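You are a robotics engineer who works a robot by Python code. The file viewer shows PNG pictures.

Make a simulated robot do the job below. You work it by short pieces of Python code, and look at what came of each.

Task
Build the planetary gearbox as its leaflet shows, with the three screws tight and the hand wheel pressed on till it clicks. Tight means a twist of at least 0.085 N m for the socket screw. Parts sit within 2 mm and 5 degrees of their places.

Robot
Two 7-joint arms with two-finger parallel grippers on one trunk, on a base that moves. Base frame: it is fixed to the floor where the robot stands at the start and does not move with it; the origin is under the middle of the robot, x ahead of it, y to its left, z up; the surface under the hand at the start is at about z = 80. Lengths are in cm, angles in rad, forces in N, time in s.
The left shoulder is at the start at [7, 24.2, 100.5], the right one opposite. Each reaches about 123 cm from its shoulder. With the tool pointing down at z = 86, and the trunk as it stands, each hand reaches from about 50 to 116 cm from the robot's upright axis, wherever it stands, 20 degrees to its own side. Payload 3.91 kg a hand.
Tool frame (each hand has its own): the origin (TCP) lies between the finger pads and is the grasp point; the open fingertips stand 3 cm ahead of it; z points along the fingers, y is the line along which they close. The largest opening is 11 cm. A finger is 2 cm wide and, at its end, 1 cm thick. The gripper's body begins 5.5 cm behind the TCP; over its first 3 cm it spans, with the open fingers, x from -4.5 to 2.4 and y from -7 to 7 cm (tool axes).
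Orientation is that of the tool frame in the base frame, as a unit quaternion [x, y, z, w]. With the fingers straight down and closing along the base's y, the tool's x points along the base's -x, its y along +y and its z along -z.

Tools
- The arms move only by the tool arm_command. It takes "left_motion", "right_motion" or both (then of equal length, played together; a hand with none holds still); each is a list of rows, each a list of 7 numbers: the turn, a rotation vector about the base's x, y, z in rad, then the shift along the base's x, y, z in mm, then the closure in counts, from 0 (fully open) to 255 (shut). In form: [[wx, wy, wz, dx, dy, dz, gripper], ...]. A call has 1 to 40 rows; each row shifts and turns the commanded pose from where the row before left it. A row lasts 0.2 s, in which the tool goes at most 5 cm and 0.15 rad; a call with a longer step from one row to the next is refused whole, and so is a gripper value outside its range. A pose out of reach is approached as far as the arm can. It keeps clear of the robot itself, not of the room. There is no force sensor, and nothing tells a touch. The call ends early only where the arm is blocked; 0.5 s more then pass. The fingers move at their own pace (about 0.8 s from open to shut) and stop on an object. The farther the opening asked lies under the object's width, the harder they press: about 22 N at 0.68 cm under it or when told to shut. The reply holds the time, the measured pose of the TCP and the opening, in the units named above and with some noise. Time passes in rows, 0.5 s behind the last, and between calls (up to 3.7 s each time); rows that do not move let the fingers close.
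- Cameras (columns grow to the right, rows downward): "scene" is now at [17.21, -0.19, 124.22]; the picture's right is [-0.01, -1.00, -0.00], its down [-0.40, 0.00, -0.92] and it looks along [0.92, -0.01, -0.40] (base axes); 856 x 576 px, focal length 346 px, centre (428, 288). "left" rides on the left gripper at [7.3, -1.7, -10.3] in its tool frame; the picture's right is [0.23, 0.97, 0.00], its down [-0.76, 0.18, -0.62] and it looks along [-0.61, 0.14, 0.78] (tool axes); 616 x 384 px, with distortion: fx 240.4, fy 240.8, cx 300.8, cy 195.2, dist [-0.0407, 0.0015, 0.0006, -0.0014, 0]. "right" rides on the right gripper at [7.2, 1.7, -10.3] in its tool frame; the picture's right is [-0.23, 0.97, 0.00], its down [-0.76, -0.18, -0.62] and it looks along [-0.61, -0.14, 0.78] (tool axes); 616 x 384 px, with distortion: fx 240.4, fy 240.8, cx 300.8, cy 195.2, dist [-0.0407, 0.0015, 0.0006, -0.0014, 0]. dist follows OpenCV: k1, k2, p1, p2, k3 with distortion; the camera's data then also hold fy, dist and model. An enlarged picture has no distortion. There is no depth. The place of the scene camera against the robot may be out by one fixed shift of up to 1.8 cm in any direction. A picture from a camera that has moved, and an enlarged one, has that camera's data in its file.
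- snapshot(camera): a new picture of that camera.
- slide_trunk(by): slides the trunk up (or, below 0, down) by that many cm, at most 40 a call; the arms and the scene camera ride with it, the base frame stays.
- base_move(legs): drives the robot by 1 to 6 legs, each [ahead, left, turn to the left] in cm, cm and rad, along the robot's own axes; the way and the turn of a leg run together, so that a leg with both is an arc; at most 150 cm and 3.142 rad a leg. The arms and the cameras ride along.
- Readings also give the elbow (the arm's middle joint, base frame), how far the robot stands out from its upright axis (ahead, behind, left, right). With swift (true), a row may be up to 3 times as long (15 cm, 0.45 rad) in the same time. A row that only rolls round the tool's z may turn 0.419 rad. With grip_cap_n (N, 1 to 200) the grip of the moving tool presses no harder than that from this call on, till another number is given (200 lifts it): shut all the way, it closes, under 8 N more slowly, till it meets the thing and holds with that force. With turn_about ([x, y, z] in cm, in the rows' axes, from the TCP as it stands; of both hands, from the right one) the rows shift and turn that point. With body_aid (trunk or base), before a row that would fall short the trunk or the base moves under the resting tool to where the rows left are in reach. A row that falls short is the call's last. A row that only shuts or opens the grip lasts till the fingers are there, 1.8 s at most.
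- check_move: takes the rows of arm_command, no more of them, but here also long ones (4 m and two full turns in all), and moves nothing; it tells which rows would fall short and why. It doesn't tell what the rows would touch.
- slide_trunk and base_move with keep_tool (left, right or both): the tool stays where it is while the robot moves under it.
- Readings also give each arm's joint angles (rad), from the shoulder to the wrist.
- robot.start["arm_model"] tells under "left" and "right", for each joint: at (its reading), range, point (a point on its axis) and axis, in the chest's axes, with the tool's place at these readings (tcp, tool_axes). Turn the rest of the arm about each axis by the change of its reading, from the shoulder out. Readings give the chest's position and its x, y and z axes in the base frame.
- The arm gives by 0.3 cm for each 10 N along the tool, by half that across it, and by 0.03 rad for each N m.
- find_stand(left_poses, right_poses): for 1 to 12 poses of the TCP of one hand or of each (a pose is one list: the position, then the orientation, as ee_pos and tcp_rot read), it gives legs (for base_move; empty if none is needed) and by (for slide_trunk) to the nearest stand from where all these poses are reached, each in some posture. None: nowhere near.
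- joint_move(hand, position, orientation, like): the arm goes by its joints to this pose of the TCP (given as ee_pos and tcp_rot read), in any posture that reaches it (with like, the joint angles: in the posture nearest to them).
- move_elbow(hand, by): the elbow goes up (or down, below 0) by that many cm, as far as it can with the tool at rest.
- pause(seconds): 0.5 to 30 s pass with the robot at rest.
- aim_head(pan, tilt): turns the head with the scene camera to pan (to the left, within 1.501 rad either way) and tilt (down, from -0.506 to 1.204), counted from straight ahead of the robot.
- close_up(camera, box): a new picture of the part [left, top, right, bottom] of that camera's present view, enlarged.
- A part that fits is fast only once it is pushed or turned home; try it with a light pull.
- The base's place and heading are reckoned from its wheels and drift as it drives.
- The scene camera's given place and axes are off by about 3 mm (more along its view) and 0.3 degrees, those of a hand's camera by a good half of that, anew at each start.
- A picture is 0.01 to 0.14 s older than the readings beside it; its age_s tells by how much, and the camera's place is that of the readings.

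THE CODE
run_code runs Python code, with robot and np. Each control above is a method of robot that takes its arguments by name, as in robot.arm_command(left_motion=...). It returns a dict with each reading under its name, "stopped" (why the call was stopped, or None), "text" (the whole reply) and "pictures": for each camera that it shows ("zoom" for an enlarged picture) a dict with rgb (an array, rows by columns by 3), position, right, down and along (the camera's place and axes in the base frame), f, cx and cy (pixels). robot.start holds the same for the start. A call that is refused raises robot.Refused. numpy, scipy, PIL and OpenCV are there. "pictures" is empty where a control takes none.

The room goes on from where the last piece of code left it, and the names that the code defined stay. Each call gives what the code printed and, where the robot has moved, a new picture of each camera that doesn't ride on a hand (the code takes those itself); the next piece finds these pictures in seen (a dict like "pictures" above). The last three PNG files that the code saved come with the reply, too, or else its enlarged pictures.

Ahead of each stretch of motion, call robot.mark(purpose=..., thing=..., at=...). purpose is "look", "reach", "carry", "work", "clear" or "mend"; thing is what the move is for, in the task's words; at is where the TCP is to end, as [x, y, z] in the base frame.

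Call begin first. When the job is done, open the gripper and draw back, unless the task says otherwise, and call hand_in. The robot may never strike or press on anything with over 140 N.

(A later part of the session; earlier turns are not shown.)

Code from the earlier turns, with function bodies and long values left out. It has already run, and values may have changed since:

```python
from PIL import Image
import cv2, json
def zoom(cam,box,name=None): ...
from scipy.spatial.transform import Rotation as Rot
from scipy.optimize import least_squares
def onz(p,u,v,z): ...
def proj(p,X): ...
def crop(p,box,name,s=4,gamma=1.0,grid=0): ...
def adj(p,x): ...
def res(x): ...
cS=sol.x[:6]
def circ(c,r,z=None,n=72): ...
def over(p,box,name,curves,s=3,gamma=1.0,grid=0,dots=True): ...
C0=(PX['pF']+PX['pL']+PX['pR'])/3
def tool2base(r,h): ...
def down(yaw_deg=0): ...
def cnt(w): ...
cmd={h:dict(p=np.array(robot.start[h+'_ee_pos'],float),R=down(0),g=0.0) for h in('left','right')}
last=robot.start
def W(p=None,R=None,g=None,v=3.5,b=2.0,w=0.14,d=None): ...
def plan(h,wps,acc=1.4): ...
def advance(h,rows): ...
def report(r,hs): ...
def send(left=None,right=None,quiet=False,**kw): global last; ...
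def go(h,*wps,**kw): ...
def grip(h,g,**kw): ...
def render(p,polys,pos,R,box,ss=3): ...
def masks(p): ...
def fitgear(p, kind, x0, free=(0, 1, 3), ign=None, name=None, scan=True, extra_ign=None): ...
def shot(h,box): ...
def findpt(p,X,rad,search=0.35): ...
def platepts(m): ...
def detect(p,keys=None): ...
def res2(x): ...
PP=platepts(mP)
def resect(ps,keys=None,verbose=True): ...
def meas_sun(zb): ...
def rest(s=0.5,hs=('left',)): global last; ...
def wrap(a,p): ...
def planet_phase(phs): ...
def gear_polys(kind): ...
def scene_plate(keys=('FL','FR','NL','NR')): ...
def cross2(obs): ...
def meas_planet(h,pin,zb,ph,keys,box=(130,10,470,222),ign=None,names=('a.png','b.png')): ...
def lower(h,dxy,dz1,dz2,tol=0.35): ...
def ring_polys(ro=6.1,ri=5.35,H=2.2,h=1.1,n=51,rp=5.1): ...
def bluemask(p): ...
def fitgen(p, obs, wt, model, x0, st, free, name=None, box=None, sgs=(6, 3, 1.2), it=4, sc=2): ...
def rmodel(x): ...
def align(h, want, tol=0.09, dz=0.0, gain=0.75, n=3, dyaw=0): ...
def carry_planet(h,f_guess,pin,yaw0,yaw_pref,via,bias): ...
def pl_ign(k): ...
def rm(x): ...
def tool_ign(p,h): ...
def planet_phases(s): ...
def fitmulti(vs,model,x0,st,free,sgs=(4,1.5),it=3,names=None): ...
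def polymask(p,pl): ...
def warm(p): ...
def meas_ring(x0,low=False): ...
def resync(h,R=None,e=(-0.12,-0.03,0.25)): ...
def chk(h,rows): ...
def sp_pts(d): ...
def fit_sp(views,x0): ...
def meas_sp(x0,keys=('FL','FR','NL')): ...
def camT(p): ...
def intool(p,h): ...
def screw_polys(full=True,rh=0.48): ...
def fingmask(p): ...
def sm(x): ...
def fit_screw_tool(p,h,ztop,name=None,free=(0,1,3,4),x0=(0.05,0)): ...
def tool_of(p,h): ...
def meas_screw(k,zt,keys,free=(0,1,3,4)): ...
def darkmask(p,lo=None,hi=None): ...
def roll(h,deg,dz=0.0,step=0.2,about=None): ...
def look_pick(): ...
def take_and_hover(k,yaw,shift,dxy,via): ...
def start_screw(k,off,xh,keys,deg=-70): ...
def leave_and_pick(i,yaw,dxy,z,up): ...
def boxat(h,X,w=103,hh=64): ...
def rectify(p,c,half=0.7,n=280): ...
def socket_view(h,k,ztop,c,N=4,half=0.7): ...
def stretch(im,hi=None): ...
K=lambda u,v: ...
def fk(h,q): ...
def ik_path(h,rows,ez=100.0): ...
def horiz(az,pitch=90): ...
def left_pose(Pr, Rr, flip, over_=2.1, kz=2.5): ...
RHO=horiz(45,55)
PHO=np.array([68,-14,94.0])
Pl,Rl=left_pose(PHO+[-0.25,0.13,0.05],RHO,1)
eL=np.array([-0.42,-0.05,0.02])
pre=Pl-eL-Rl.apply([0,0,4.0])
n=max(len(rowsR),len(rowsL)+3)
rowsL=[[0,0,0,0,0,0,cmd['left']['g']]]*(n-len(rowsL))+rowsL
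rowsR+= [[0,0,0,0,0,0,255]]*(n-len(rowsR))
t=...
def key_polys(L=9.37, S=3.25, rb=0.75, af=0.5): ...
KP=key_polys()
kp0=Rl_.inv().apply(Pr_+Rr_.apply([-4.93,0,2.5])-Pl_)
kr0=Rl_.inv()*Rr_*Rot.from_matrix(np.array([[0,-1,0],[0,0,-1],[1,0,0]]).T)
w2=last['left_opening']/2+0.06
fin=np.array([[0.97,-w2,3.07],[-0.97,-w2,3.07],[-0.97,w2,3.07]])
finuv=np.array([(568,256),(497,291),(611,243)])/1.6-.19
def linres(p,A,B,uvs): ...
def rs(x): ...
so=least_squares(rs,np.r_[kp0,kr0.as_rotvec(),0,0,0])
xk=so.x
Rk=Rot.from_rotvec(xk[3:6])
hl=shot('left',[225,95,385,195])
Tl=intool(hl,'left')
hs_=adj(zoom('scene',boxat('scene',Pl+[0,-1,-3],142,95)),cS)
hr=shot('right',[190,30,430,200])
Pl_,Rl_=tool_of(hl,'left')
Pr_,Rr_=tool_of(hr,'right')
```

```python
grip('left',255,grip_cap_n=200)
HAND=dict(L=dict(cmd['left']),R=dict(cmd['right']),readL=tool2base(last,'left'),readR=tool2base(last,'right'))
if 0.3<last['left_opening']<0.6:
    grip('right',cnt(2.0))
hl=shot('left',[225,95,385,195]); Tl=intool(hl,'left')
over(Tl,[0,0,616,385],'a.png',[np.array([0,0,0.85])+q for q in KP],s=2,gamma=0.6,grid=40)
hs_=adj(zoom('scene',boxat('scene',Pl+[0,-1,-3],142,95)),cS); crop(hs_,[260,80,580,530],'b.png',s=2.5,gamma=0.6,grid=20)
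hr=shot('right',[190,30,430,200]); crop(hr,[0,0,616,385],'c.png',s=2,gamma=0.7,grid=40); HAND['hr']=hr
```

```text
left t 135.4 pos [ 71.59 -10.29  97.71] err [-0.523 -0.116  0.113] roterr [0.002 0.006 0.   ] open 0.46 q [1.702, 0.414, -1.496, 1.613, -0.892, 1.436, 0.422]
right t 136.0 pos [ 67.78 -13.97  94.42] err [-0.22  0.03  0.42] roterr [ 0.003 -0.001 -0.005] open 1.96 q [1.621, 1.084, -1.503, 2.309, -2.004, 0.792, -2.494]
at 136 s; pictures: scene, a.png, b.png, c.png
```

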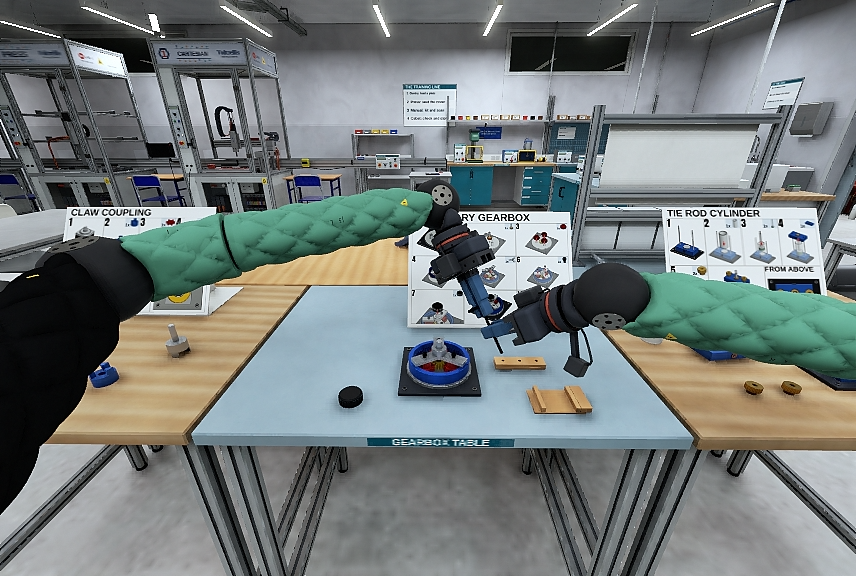

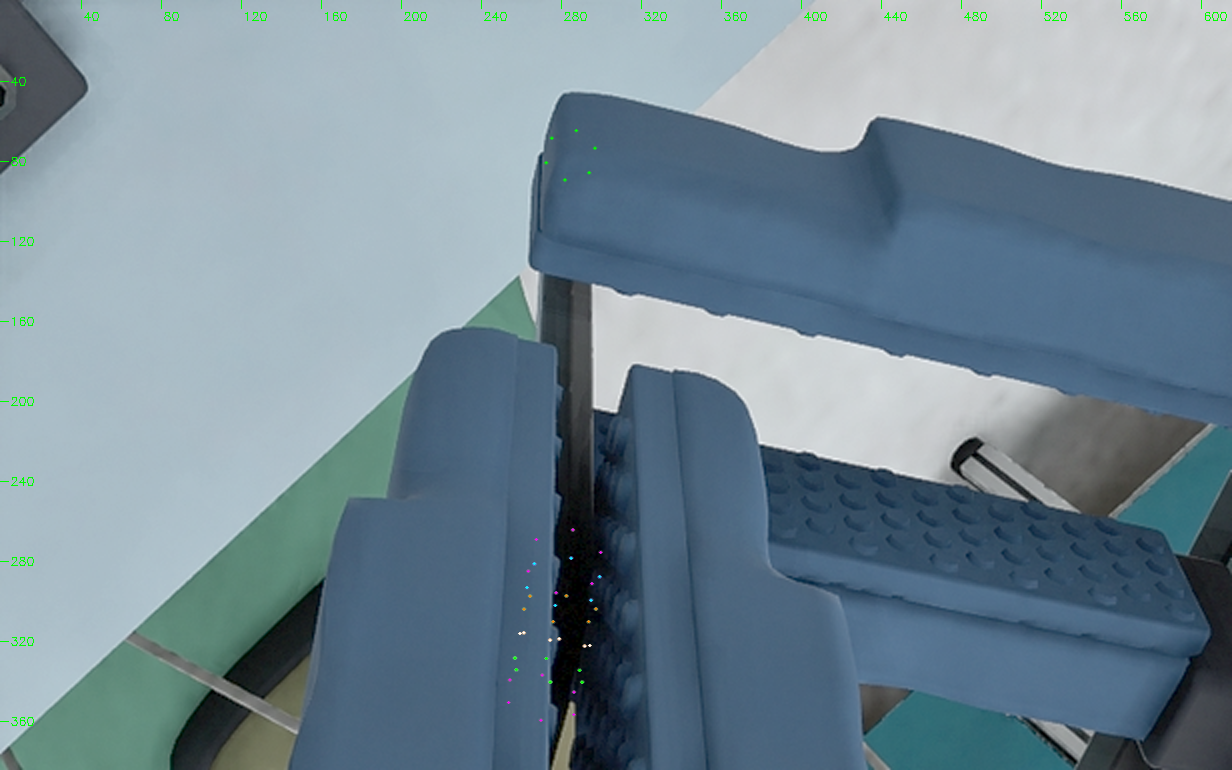

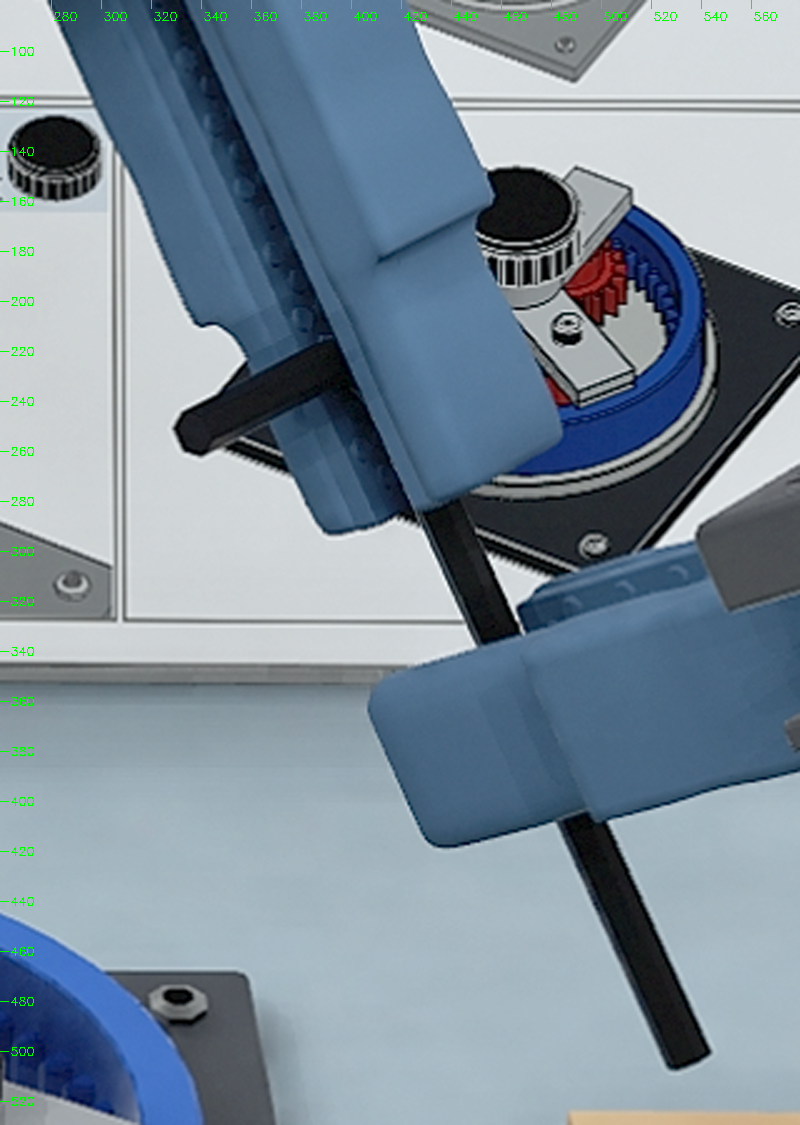

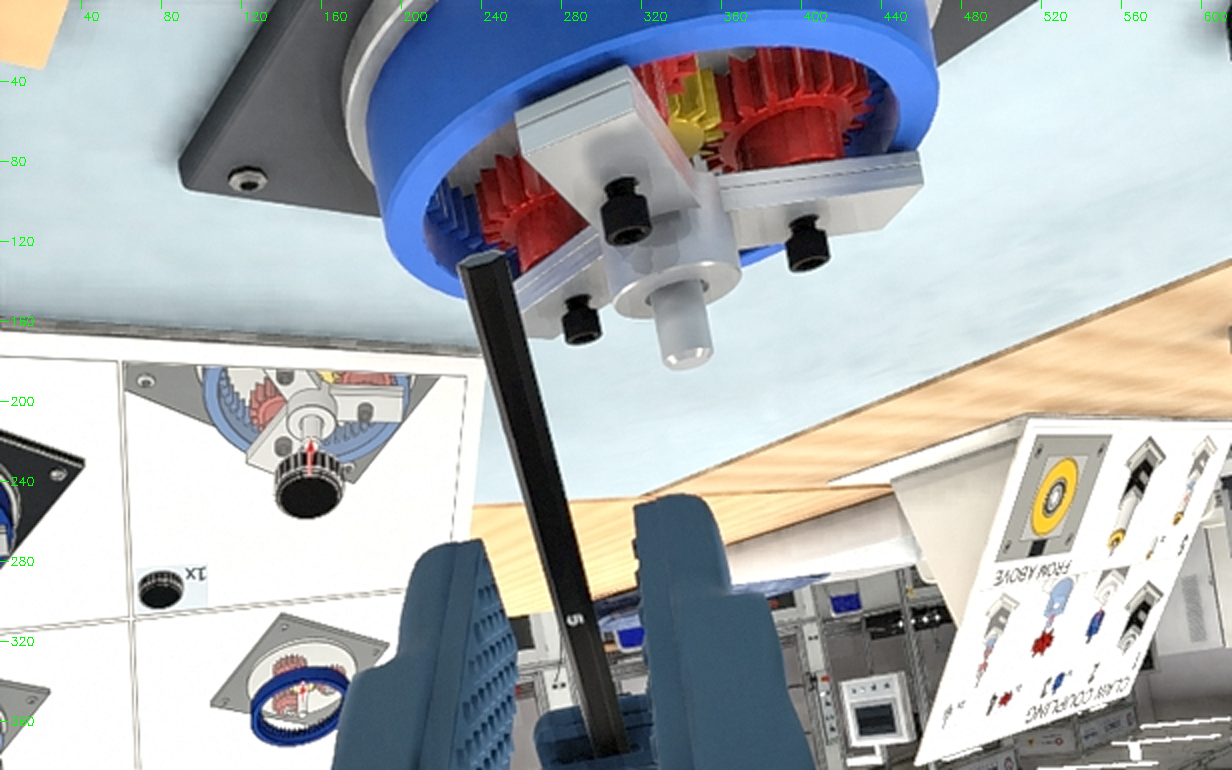

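```python
robot.mark(purpose='clear',thing='hex key',at=[62.8,-20.2,95.5])
rowsR=plan('right',[W(d=RHO.apply([0,0,-3.0]),b=1.2,v=2),W([63.0,-20.2,95.3])])
if chk('right',rowsR): send(right=rowsR)
t=PP['pR'][:2]+[0.5,0.1]
rowsL=plan('left',[W([t[0],t[1],98.5],R=down(233.3),b=0.8),W([t[0],t[1],96.15],v=1.0)])
robot.mark(purpose='carry',thing='hex key',at=[*PP['pR'][:2],95.1])
if chk('left',rowsL):
    r=send(left=rowsL); print([l for l in r['text'].split('\n') if 'allow' in l])
    wl=shot('left',[130,10,470,222]); crop(wl,[0,0,616,385],'a.png',s=2,grid=40)
    zl=shot('left',[247,78,350,142]); crop(zl,[0,0,616,385],'b.png',s=2,gamma=0.7,grid=20)
    zr=shot('right',boxat('right',np.r_[PP['pR'][:2],85.8])); crop(zr,[0,0,616,385],'c.png',s=2,gamma=0.7,grid=20)
```

```text
right t 137.4 pos [ 62.85 -20.26  95.58] err [-0.15 -0.06  0.28] roterr [ 0.004 -0.001 -0.001] open 1.96 q [1.66, 1.262, -1.503, 2.398, -1.874, 0.766, -2.613]
left t 141.0 pos [72.84 -6.23 96.12] err [-0.456 -0.011 -0.03 ] roterr [ 0.001 -0.006 -0.006] open 0.46 q [2.119, 0.337, -1.965, 1.733, -1.093, 1.318, 2.157]
["left joints allow a turn about the tool's z of: [5.236, -1.222]"]
at 141 s; pictures: scene, a.png, b.png, c.png
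```

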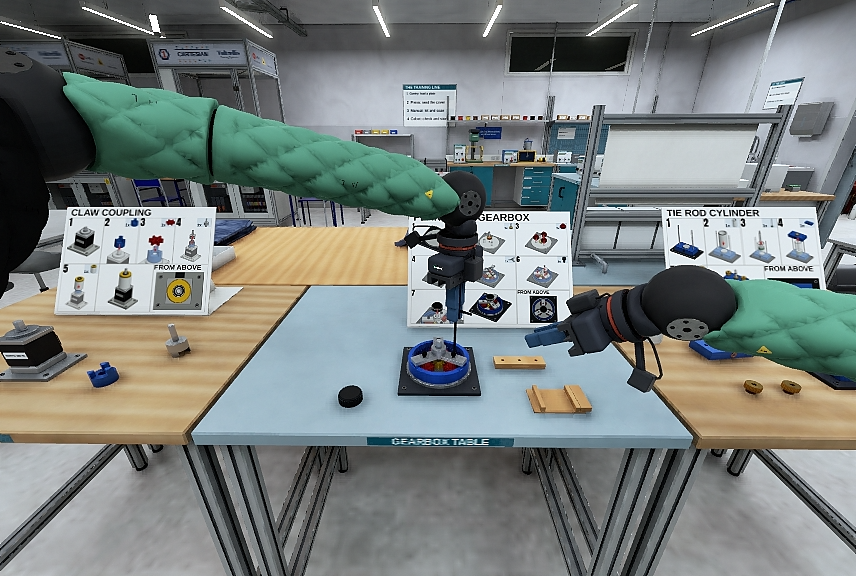

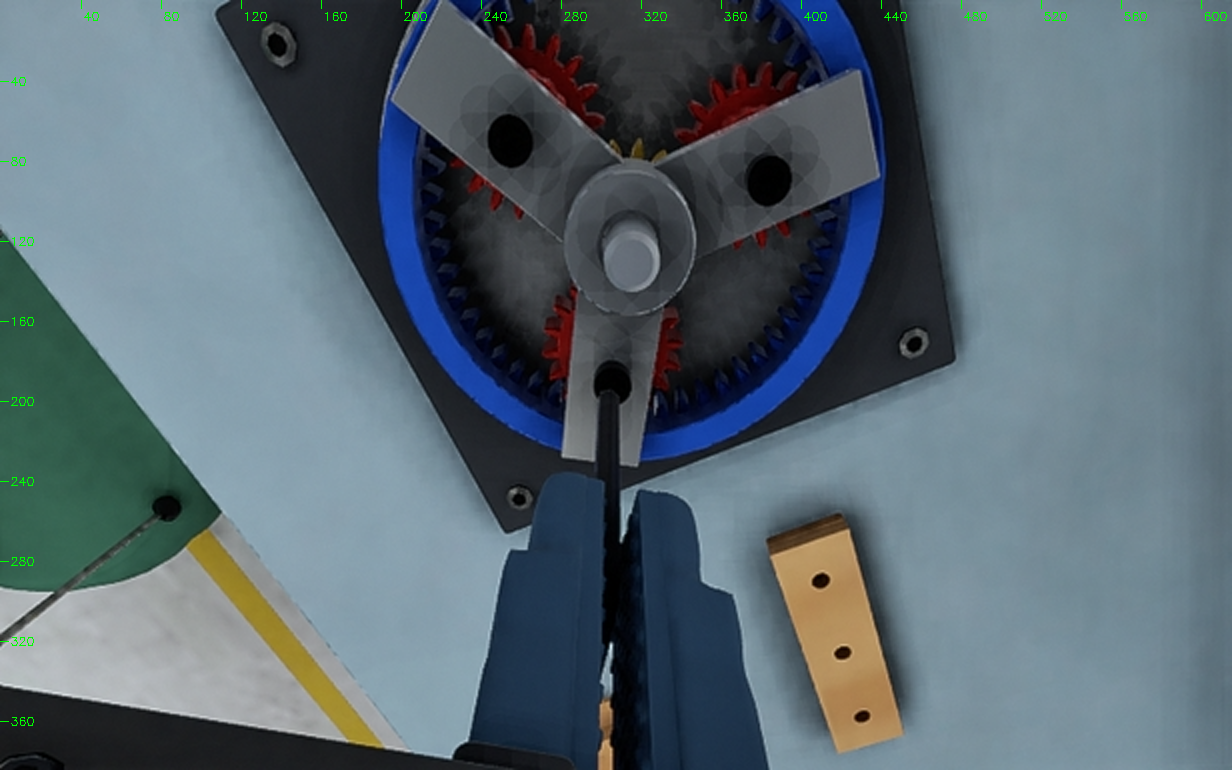

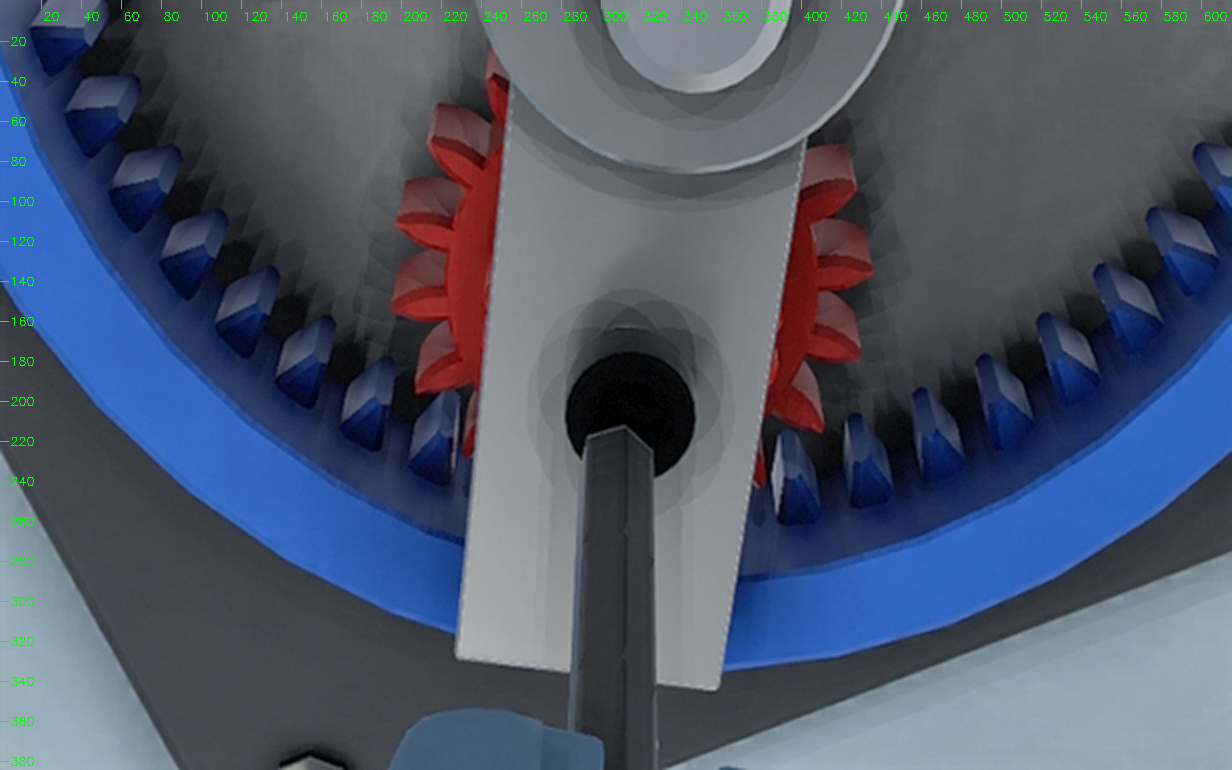

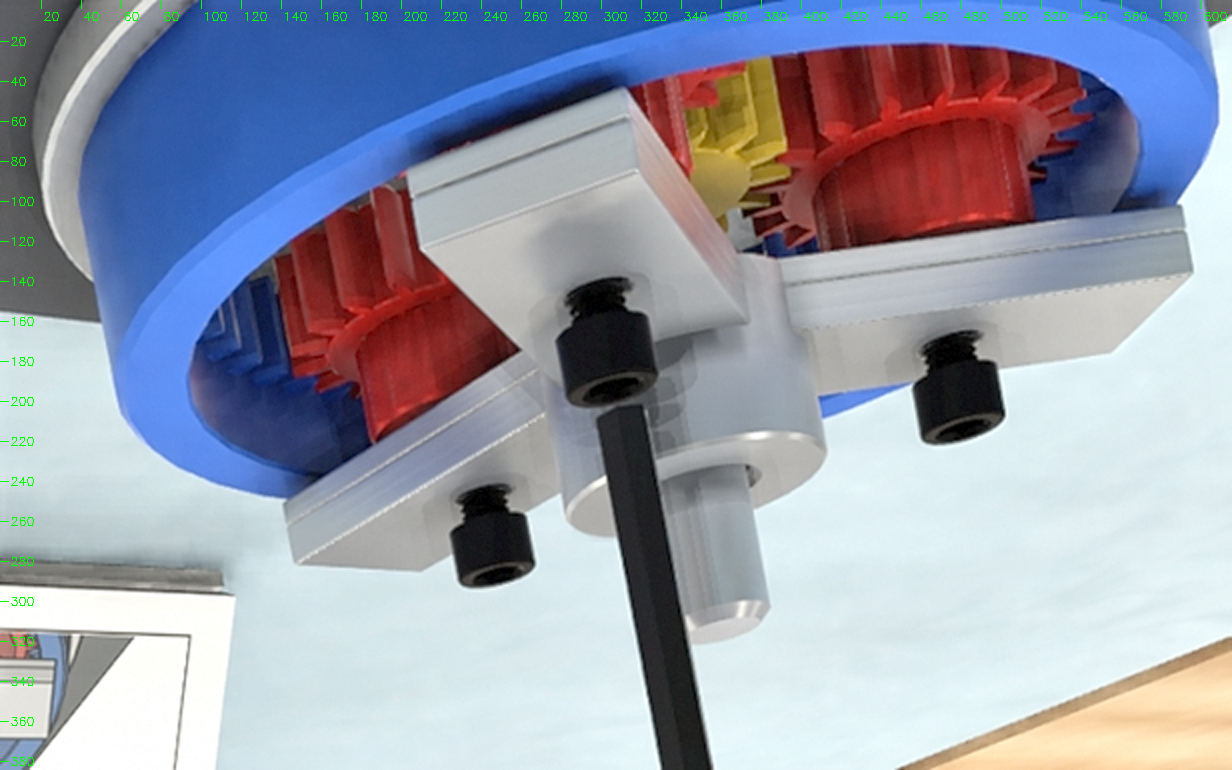

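```python
def hexprism(L=2.5,af=0.5):
    a=np.radians(np.arange(6)*60); rc=af/np.sqrt(3)
    return np.array([[rc*np.cos(t),rc*np.sin(t),z] for t in a for z in(0,L)])
def yaw_of(h): 
    x=tool2base(last,h)[1].apply([-1,0,0]); return np.degrees(np.arctan2(x[1],x[0]))
def shifted(p,du,dv):
    q=dict(p); q['cx']=p['cx']+du; q['cy']=p['cy']+dv; return q
def dark2(p,kind):
    im=np.asarray(p['rgb']).astype(np.float32).max(2); lo,hi={'R':(70,120),'S':(26,52)}[kind]; return np.clip((hi-im)/(hi-lo),0,1)
def ks_polys(k,x,yaw,key=True):
    c=PP[k][:2]; zs=x[3]
    pl=[np.vstack([circ(c,0.48,zs-0.04,32),circ(c,0.44,zs,32),circ(c,0.48,zs-0.57,32),circ(c,0.45,zs-0.6,32)]),np.vstack([circ(c,0.27,max(zs-0.6,84.43),16),circ(c,0.27,84.43,16)]),circ(c,0.33,84.43,24)]
    if key:
        R=Rot.from_rotvec([np.radians(x[4]),np.radians(x[5]),0])*Rot.from_euler('z',yaw,degrees=True)
        pl.append(np.r_[c+x[:2],x[2]]+R.apply(hexprism(5.0)))
    return pl
CRcorr=None
def ks_pics(k):
    X=np.r_[PP[k][:2],86.3]; r=adj(zoom('right',boxat('right',X)),CRcorr if CRcorr is not None else np.zeros(6)); s=adj(zoom('scene',[370,310,512,405]),cS); s=adj(s,resect([s],['NL','NR','FL','FR'],verbose=False)); return r,s
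def fit_ks(k,x0,pics=None,free=(0,1,2,3,4,5,6,7,8,9),name='a.png',key=True,sgs=(5,2,1.0)):
    r,s=pics or ks_pics(k); yaw=yaw_of('left'); x=np.r_[x0,np.zeros(10-len(x0))].astype(float); D=[]
    c=PP[k][:2]; reg=[np.vstack([circ(c,0.72,84.2,16),circ(c,0.72,88.6,16)])]
    for p,kind in((r,'R'),(s,'S')):
        uv=proj(p,reg[0]); H,Wd=p['rgb'].shape[:2]; box=[max(0,int(uv[:,0].min())-3),max(0,int(uv[:,1].min())-3),min(Wd,int(uv[:,0].max())+3),min(H,int(uv[:,1].max())+3)]
        w=render(p,reg,np.zeros(3),Rot.identity(),box)
        if k=='pF' and kind=='S': w*=1-(render(p,[np.vstack([circ(C0,0.68,85.5),circ(C0,0.68,87.1),circ(C0,0.55,87.27)]),np.vstack([circ(C0,1.55,84),circ(C0,1.55,85.7)])],np.zeros(3),Rot.identity(),box)>0)
        D.append((p,box,dark2(p,kind)[box[1]:box[3],box[0]:box[2]],w))
    def rd(x,i): return render(shifted(D[i][0],*x[6+2*i:8+2*i]),ks_polys(k,x,yaw,key),np.zeros(3),Rot.identity(),D[i][1],ss=5)
    def rs(x,sg): return np.concatenate([cv2.GaussianBlur((rd(x,i)-D[i][2])*D[i][3],(0,0),sg*(1,0.7)[i]).ravel()*(1,1.4)[i] for i in(0,1)]+[x[8:10]*np.array([0.3,3.0]),x[6:8]*0.02,x[4:6]*0.05])
    st=np.array([.01,.01,.015,.015,.3,.3,.4,.4,.3,.3]); E=np.eye(10); free=list(free)
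    for sg in sgs:
        for _ in range(4):
            r0=rs(x,sg); J=np.stack([(rs(x+E[j]*st[j],sg)-rs(x-E[j]*st[j],sg))/(2*st[j]) for j in free],1); Js=J*st[free]
            x[free]-=st[free]*np.linalg.solve(Js.T@Js+1e-4*np.eye(len(free)),Js.T@r0)
    if name:
        ims=[]
        for i in(0,1):
            p,box,o,w=D[i]; sc=700/(box[3]-box[1]); im=crop(p,box,None,s=sc,gamma=0.6); m=cv2.resize(rd(x,i),(im.shape[1],im.shape[0]),interpolation=cv2.INTER_LINEAR)>0.5
            cs,_=cv2.findContours(m.astype(np.uint8),cv2.RETR_LIST,cv2.CHAIN_APPROX_NONE); im2=im.copy(); cv2.drawContours(im2,cs,-1,(0,255,0),1); ims+=[im[:699],im2[:699]]
        Image.fromarray(np.hstack(ims)).save(name)
    print(k,'key off',x[:2],'tip z %.3f'%x[2],'screw top %.3f'%x[3],'tilt',x[4:6],'shifts',x[6:]); return x
x=fit_ks('pR',[0,0,85.9,85.39],sgs=(8,4,2,1))
c=resect([wl],['NL','NR','FR']); q=adj(zl,c); Pt,Rt=tool_of(q,'left'); print('left TCP',Pt,(Rt*cmd['left']['R'].inv()).as_rotvec())
tipw=np.r_[PP['pR'][:2]+x[:2],x[2]]; print('tip in tool',Rt.inv().apply(tipw-Pt))
over(q,[250,150,380,280],'b.png',[circ(PP['pR'],0.48,x[3]-0.04,36),tipw+Rot.from_euler('z',yaw_of('left'),degrees=True).apply(hexprism(0))],s=7,gamma=0.6)
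```

```text
pR key off [-0.207 -0.11 ] tip z 84.604 screw top 85.463 tilt [0.583 0.588] shifts [-1.434 14.149  0.062  0.607]
resect [['NL', 'NR', 'FR']] [ 0.09  -0.161  0.082 -0.001 -0.001  0.002] maxres px 0.13279806631777546
left TCP [72.706 -6.318 96.158] [ 0.001 -0.006 -0.003]
tip in tool [-0.207 -0.077 11.553]
at 141 s; pictures: a.png, b.png
```

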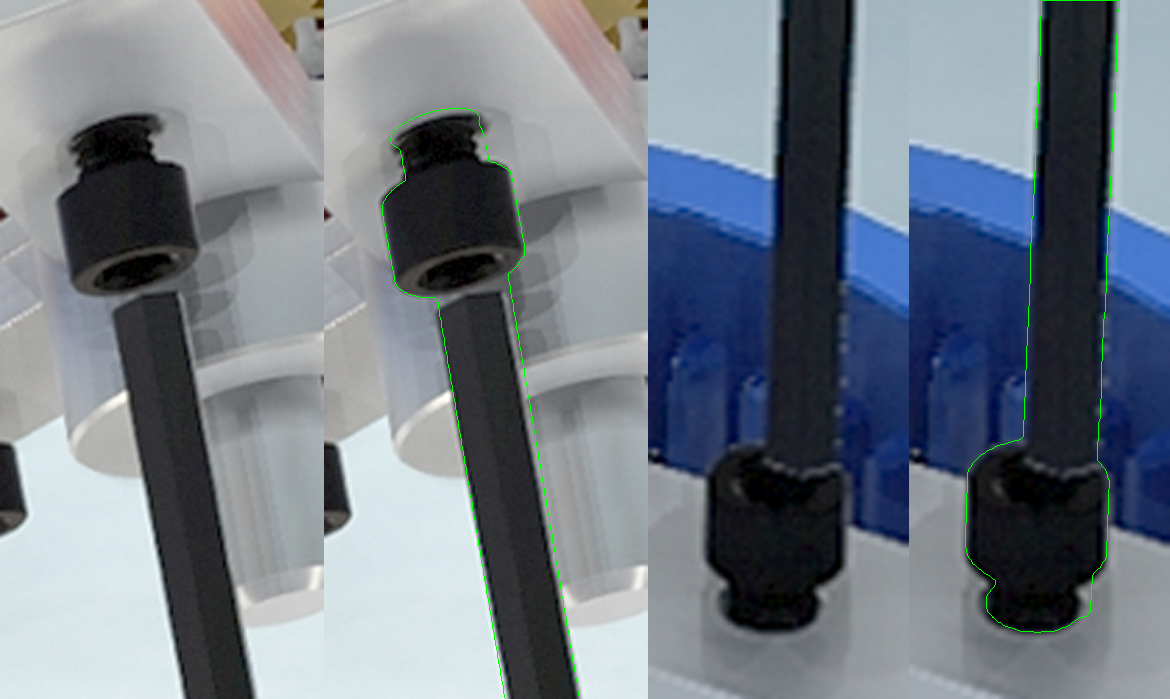

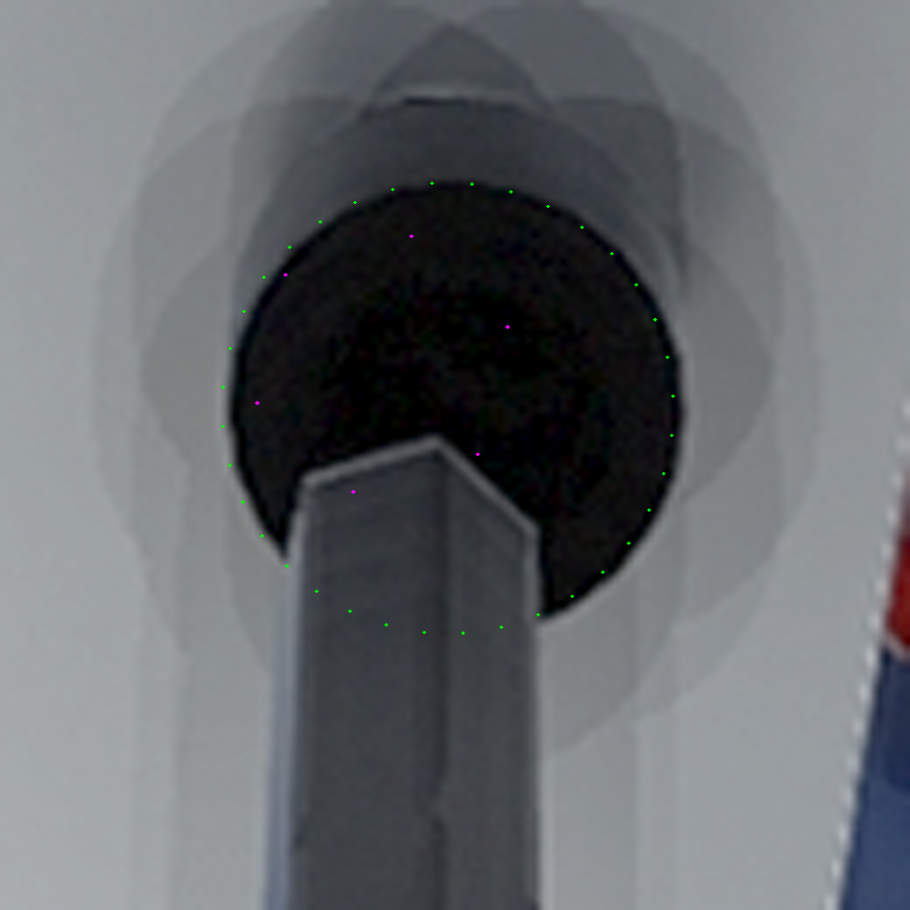

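```python
pics=ks_pics('pR')
x=fit_ks('pR',[-0.2,-0.11,85.85,85.42,0.5,0.5,-1.4,14,0,0.5],pics=pics,sgs=(1.5,1.0,0.8))
tipw=np.r_[PP['pR'][:2]+x[:2],x[2]]; print('tip in tool',Rt.inv().apply(tipw-Pt))
L7=lambda u,v:(250+u/7-.43,150+v/7-.43)
Tz=intool(zl,'left')
for zt in(10.2,10.3,10.4):
    a,b,c_=[onz(Tz,*L7(*uv),zt) for uv in[(300,484),(437,437),(539,527)]]; ctr=a+c_-b; print(zt,ctr,np.linalg.norm(a-c_),np.degrees(np.arctan2(*(b-ctr)[1::-1])),'base off',(Pt+Rt.apply(ctr))-onz(q,*L7(457,408),85.40))
```

```text
pR key off [-0.182 -0.14 ] tip z 85.708 screw top 85.441 tilt [0.136 0.42 ] shifts [-0.934 15.328  0.014  0.617]
tip in tool [-0.211 -0.035 10.449]
10.2 [-0.162 -0.03  10.2  ] 0.5062365572003167 1.2221063805777048 base off [-0.166 -0.092  0.558]
10.3 [-0.198 -0.023 10.3  ] 0.508706003820806 1.2221063805777372 base off [-0.181 -0.126  0.457]
10.4 [-0.234 -0.015 10.4  ] 0.5111754504412953 1.2221063805776993 base off [-0.196 -0.159  0.357]
at 141 s; pictures: a.png
```

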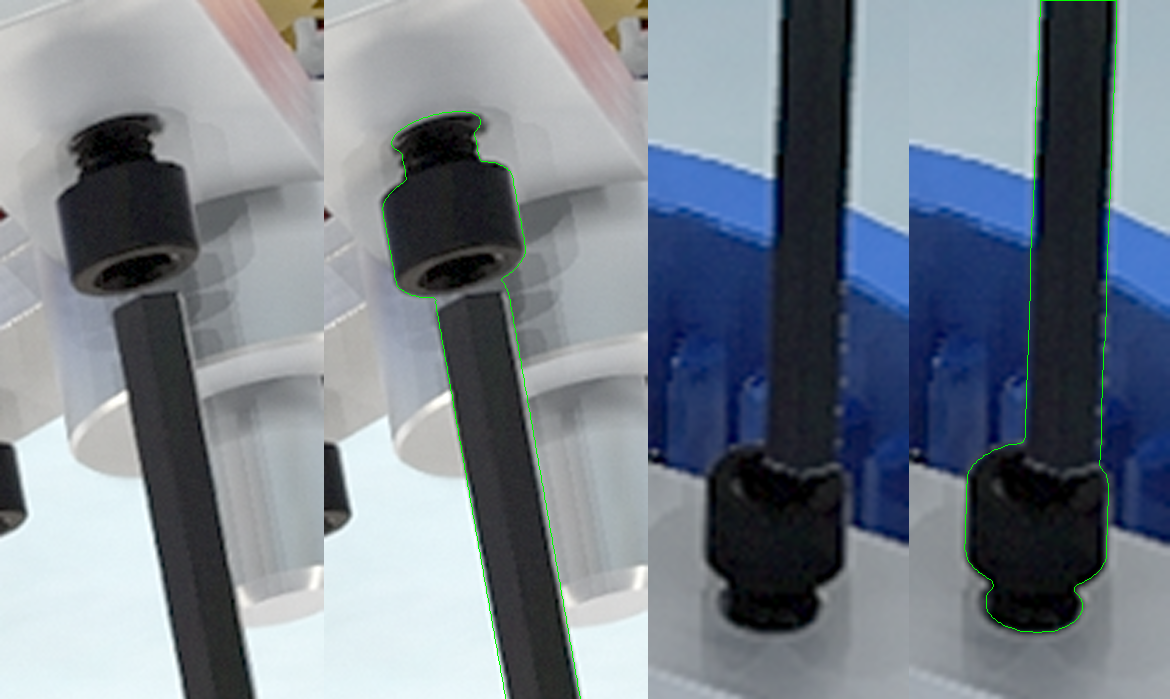

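```python
TIP=np.array([-0.21,-0.02,10.33]); RSH=[-0.9,15.3]
def headfit(q,k,zs,ign):
    # outline of the head's top (left camera): returns its centre in this picture's base frame
    im=np.asarray(q['rgb']).astype(np.float32).max(2); ob=np.clip((48-im)/24,0,1)
    m=lambda x:([np.vstack([circ([0,0,-0.04],0.48,n=32),circ([0,0,0],0.44,n=32)])],np.array([x[0],x[1],zs]),Rot.identity())
    return fitgen(q,ob,1-ign,m,PP[k][:2],[.005,.005],[0,1],sgs=(3,1.2),it=3)[0]
def look_key(k,zs,rs=True,tag=''):
    wl=shot('left',[130,10,470,222]); zl=shot('left',[247,78,350,142]); c=resect([wl],['NL','NR','FR','FL'],verbose=False); q=adj(zl,c); Pt,Rt=tool_of(q,'left')
    tip=Pt+Rt.apply(TIP); print(k,'L: tip-pin',tip[:2]-PP[k][:2],'tip z %.3f'%tip[2],'yaw %.1f'%yaw_of('left'),'open',last['left_opening'])
    hexp=tip+Rt.apply(Rot.from_euler('z',1.2,degrees=True).apply(hexprism(0)))
    a=over(q,[250,150,380,280],None,[circ(PP[k],0.48,zs-0.04,36),hexp],s=5,gamma=0.5)
    acc=rectify(q,np.r_[PP[k][:2],zs])
    for i in range(3): acc=acc+rectify(adj(zoom('left',[247,78,350,142]),c),np.r_[PP[k][:2],zs])
    b=cv2.cvtColor(cv2.resize(stretch(acc/4,hi=np.percentile(acc.mean(2)[80:200,80:200]/4,55)*2.0),(650,650)),cv2.COLOR_GRAY2RGB)
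    ph=yaw_of('left')-1.2
    for j in range(6):
        t=np.radians(ph+60*j); cv2.circle(b,(int(325-np.sin(t)*0.295/0.7*325),int(325-np.cos(t)*0.295/0.7*325)),3,(0,255,0),-1)
    Image.fromarray(np.hstack([a,b])).save('b%s.png'%tag)
    x=None
    if rs: x=fit_ks(k,[*(tip[:2]-PP[k][:2]),tip[2],zs,0,0,*RSH,0,0.5],free=(0,1,3,4,5,6,7,8,9),sgs=(2,1.0),name='a%s.png'%tag)
    return tip,x
robot.mark(purpose='work',thing='screw',at=[*PP['pR'][:2],95.3])
go('left',W(d=[0.15,0.11,-0.2],R=down(234.6),v=0.4))
tip,x=look_key('pR',85.42)
```

```text
left t 141.5 pos [72.98 -6.3  95.91] err [-0.466 -0.191 -0.04 ] roterr [0.005 0.007 0.   ] open 0.46 q [2.117, 0.335, -1.967, 1.726, -1.082, 1.321, 2.176]
pR L: tip-pin [-0.184 -0.142] tip z 85.680 yaw -125.4 open 0.46
pR key off [-0.198 -0.148] tip z 85.680 screw top 85.446 tilt [-0.033  1.477] shifts [-1.012 15.25   0.077  0.569]
at 142 s; pictures: scene, b.png, a.png
```

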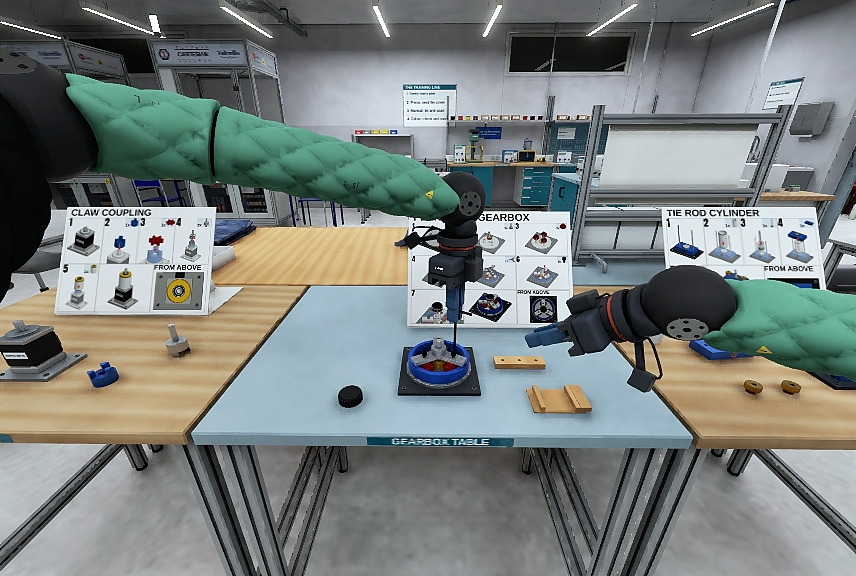

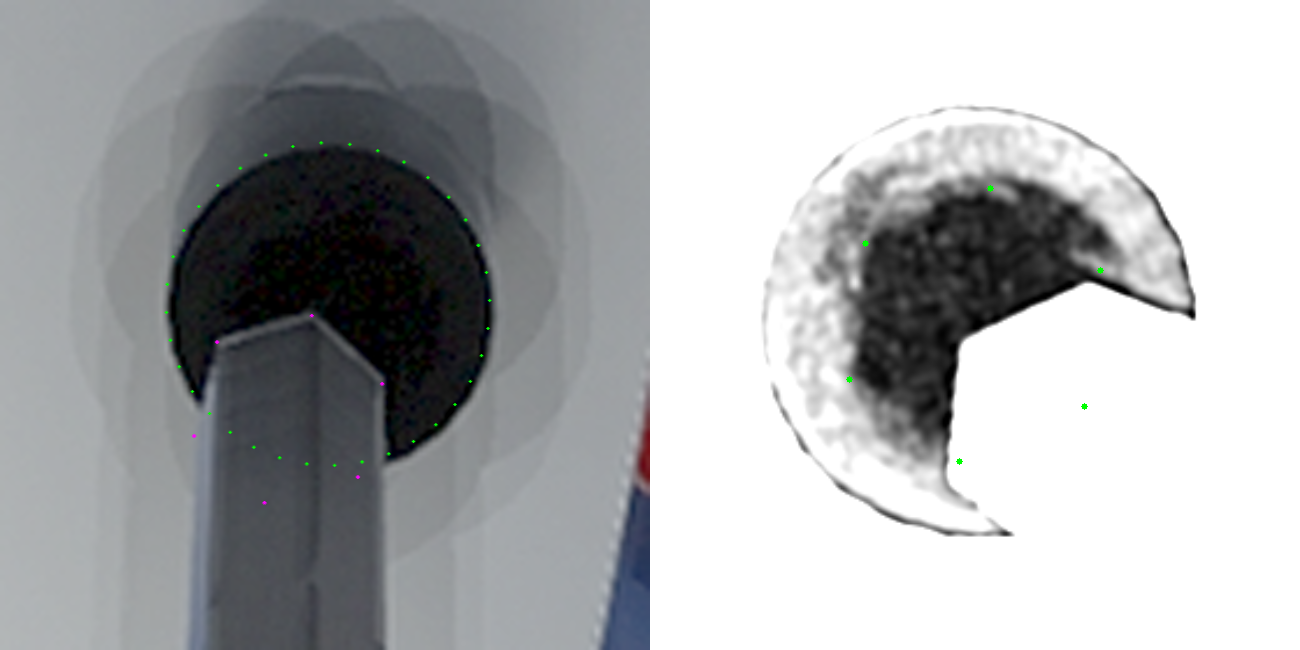

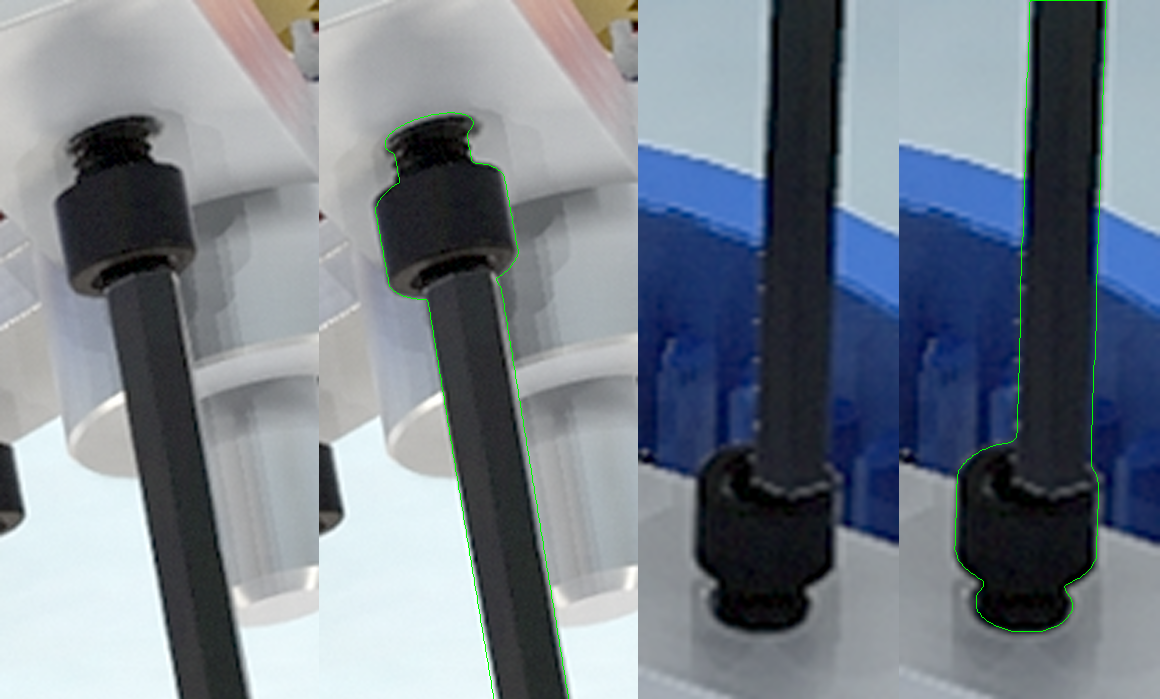

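```python
QL=[]
def step(d,R=None,v=0.4):
    q0=np.array(last['left_joint angles']); go('left',W(d=d,R=R,v=v)); QL.append((np.array(d),q0,np.array(last['left_joint angles']))); print('dq',QL[-1][2]-q0)
step([0.15,0.11,-0.05])
tip,x=look_key('pR',85.43)
```

```text
left t 141.9 pos [73.05 -6.2  95.98] err [-0.546 -0.201  0.08 ] roterr [ 0.003  0.004 -0.002] open 0.46 q [2.117, 0.337, -1.967, 1.724, -1.082, 1.321, 2.173]
dq [ 0.     0.002  0.    -0.002  0.     0.    -0.003]
pR L: tip-pin [-0.054 -0.054] tip z 85.729 yaw -125.5 open 0.46
pR key off [-0.068 -0.039] tip z 85.729 screw top 85.472 tilt [0.215 1.25 ] shifts [-0.83  15.006  0.04   0.64 ]
at 142 s; pictures: scene, b.png, a.png
```

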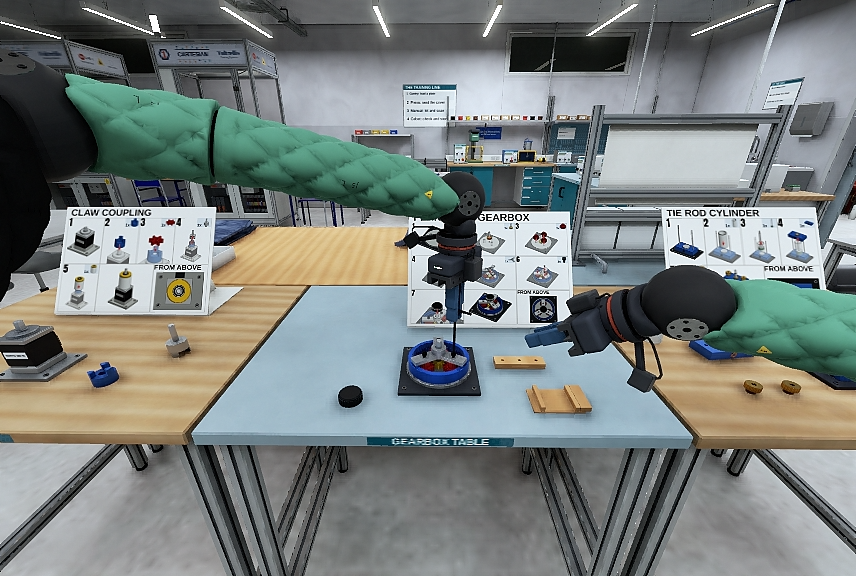

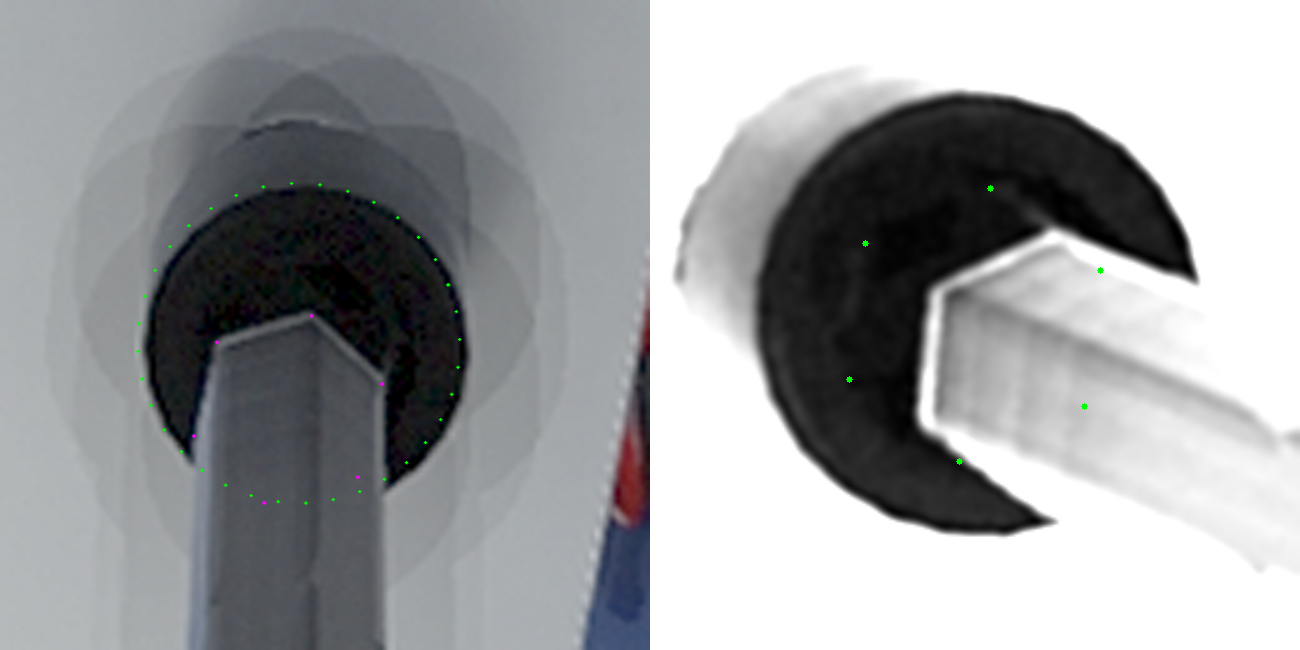

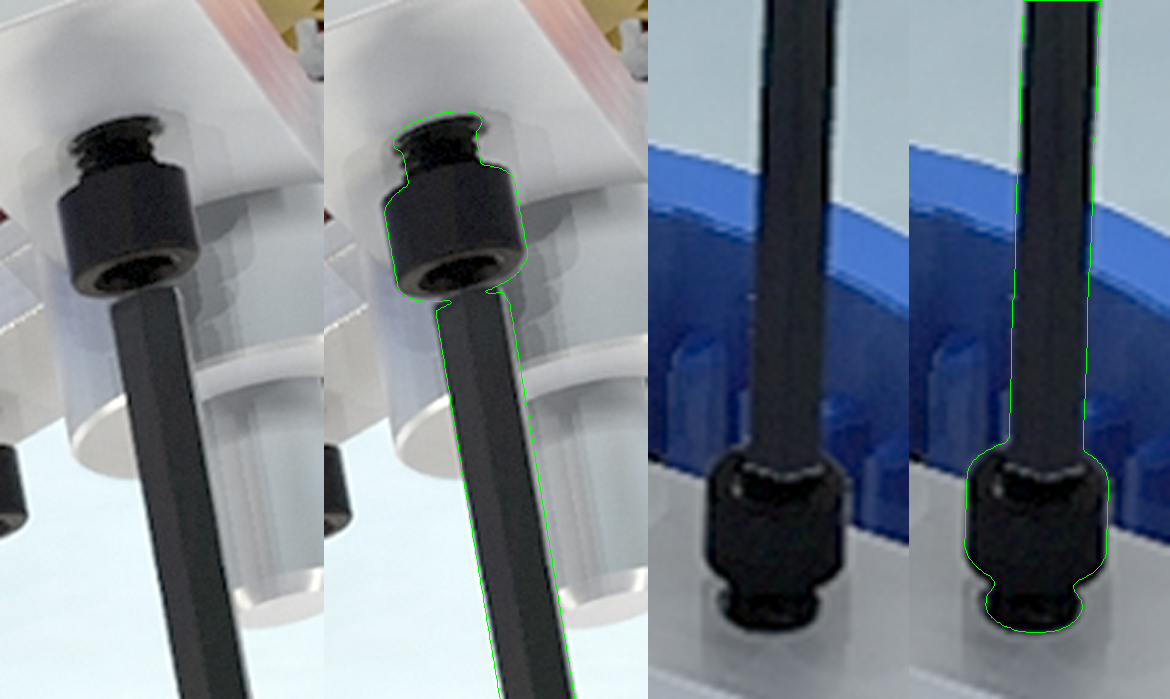

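```python
go('left',W(d=[0.06,0.04,-0.15],v=0.3,b=0.05),W(d=[0,0,-0.5],v=0.25))
tip,x=look_key('pR',85.42)
```

```text
left t 143.0 pos [73.08 -5.97 95.47] err [-0.576 -0.011  0.22 ] roterr [-0.    -0.    -0.002] open 0.46 q [2.11, 0.34, -1.97, 1.73, -1.093, 1.311, 2.175]
pR L: tip-pin [0.079 0.027] tip z 85.128 yaw -125.5 open 0.46
pR key off [0.011 0.03 ] tip z 85.128 screw top 85.459 tilt [0.325 1.029] shifts [-0.691 14.708  0.193  0.641]
at 143 s; pictures: scene, b.png, a.png
```

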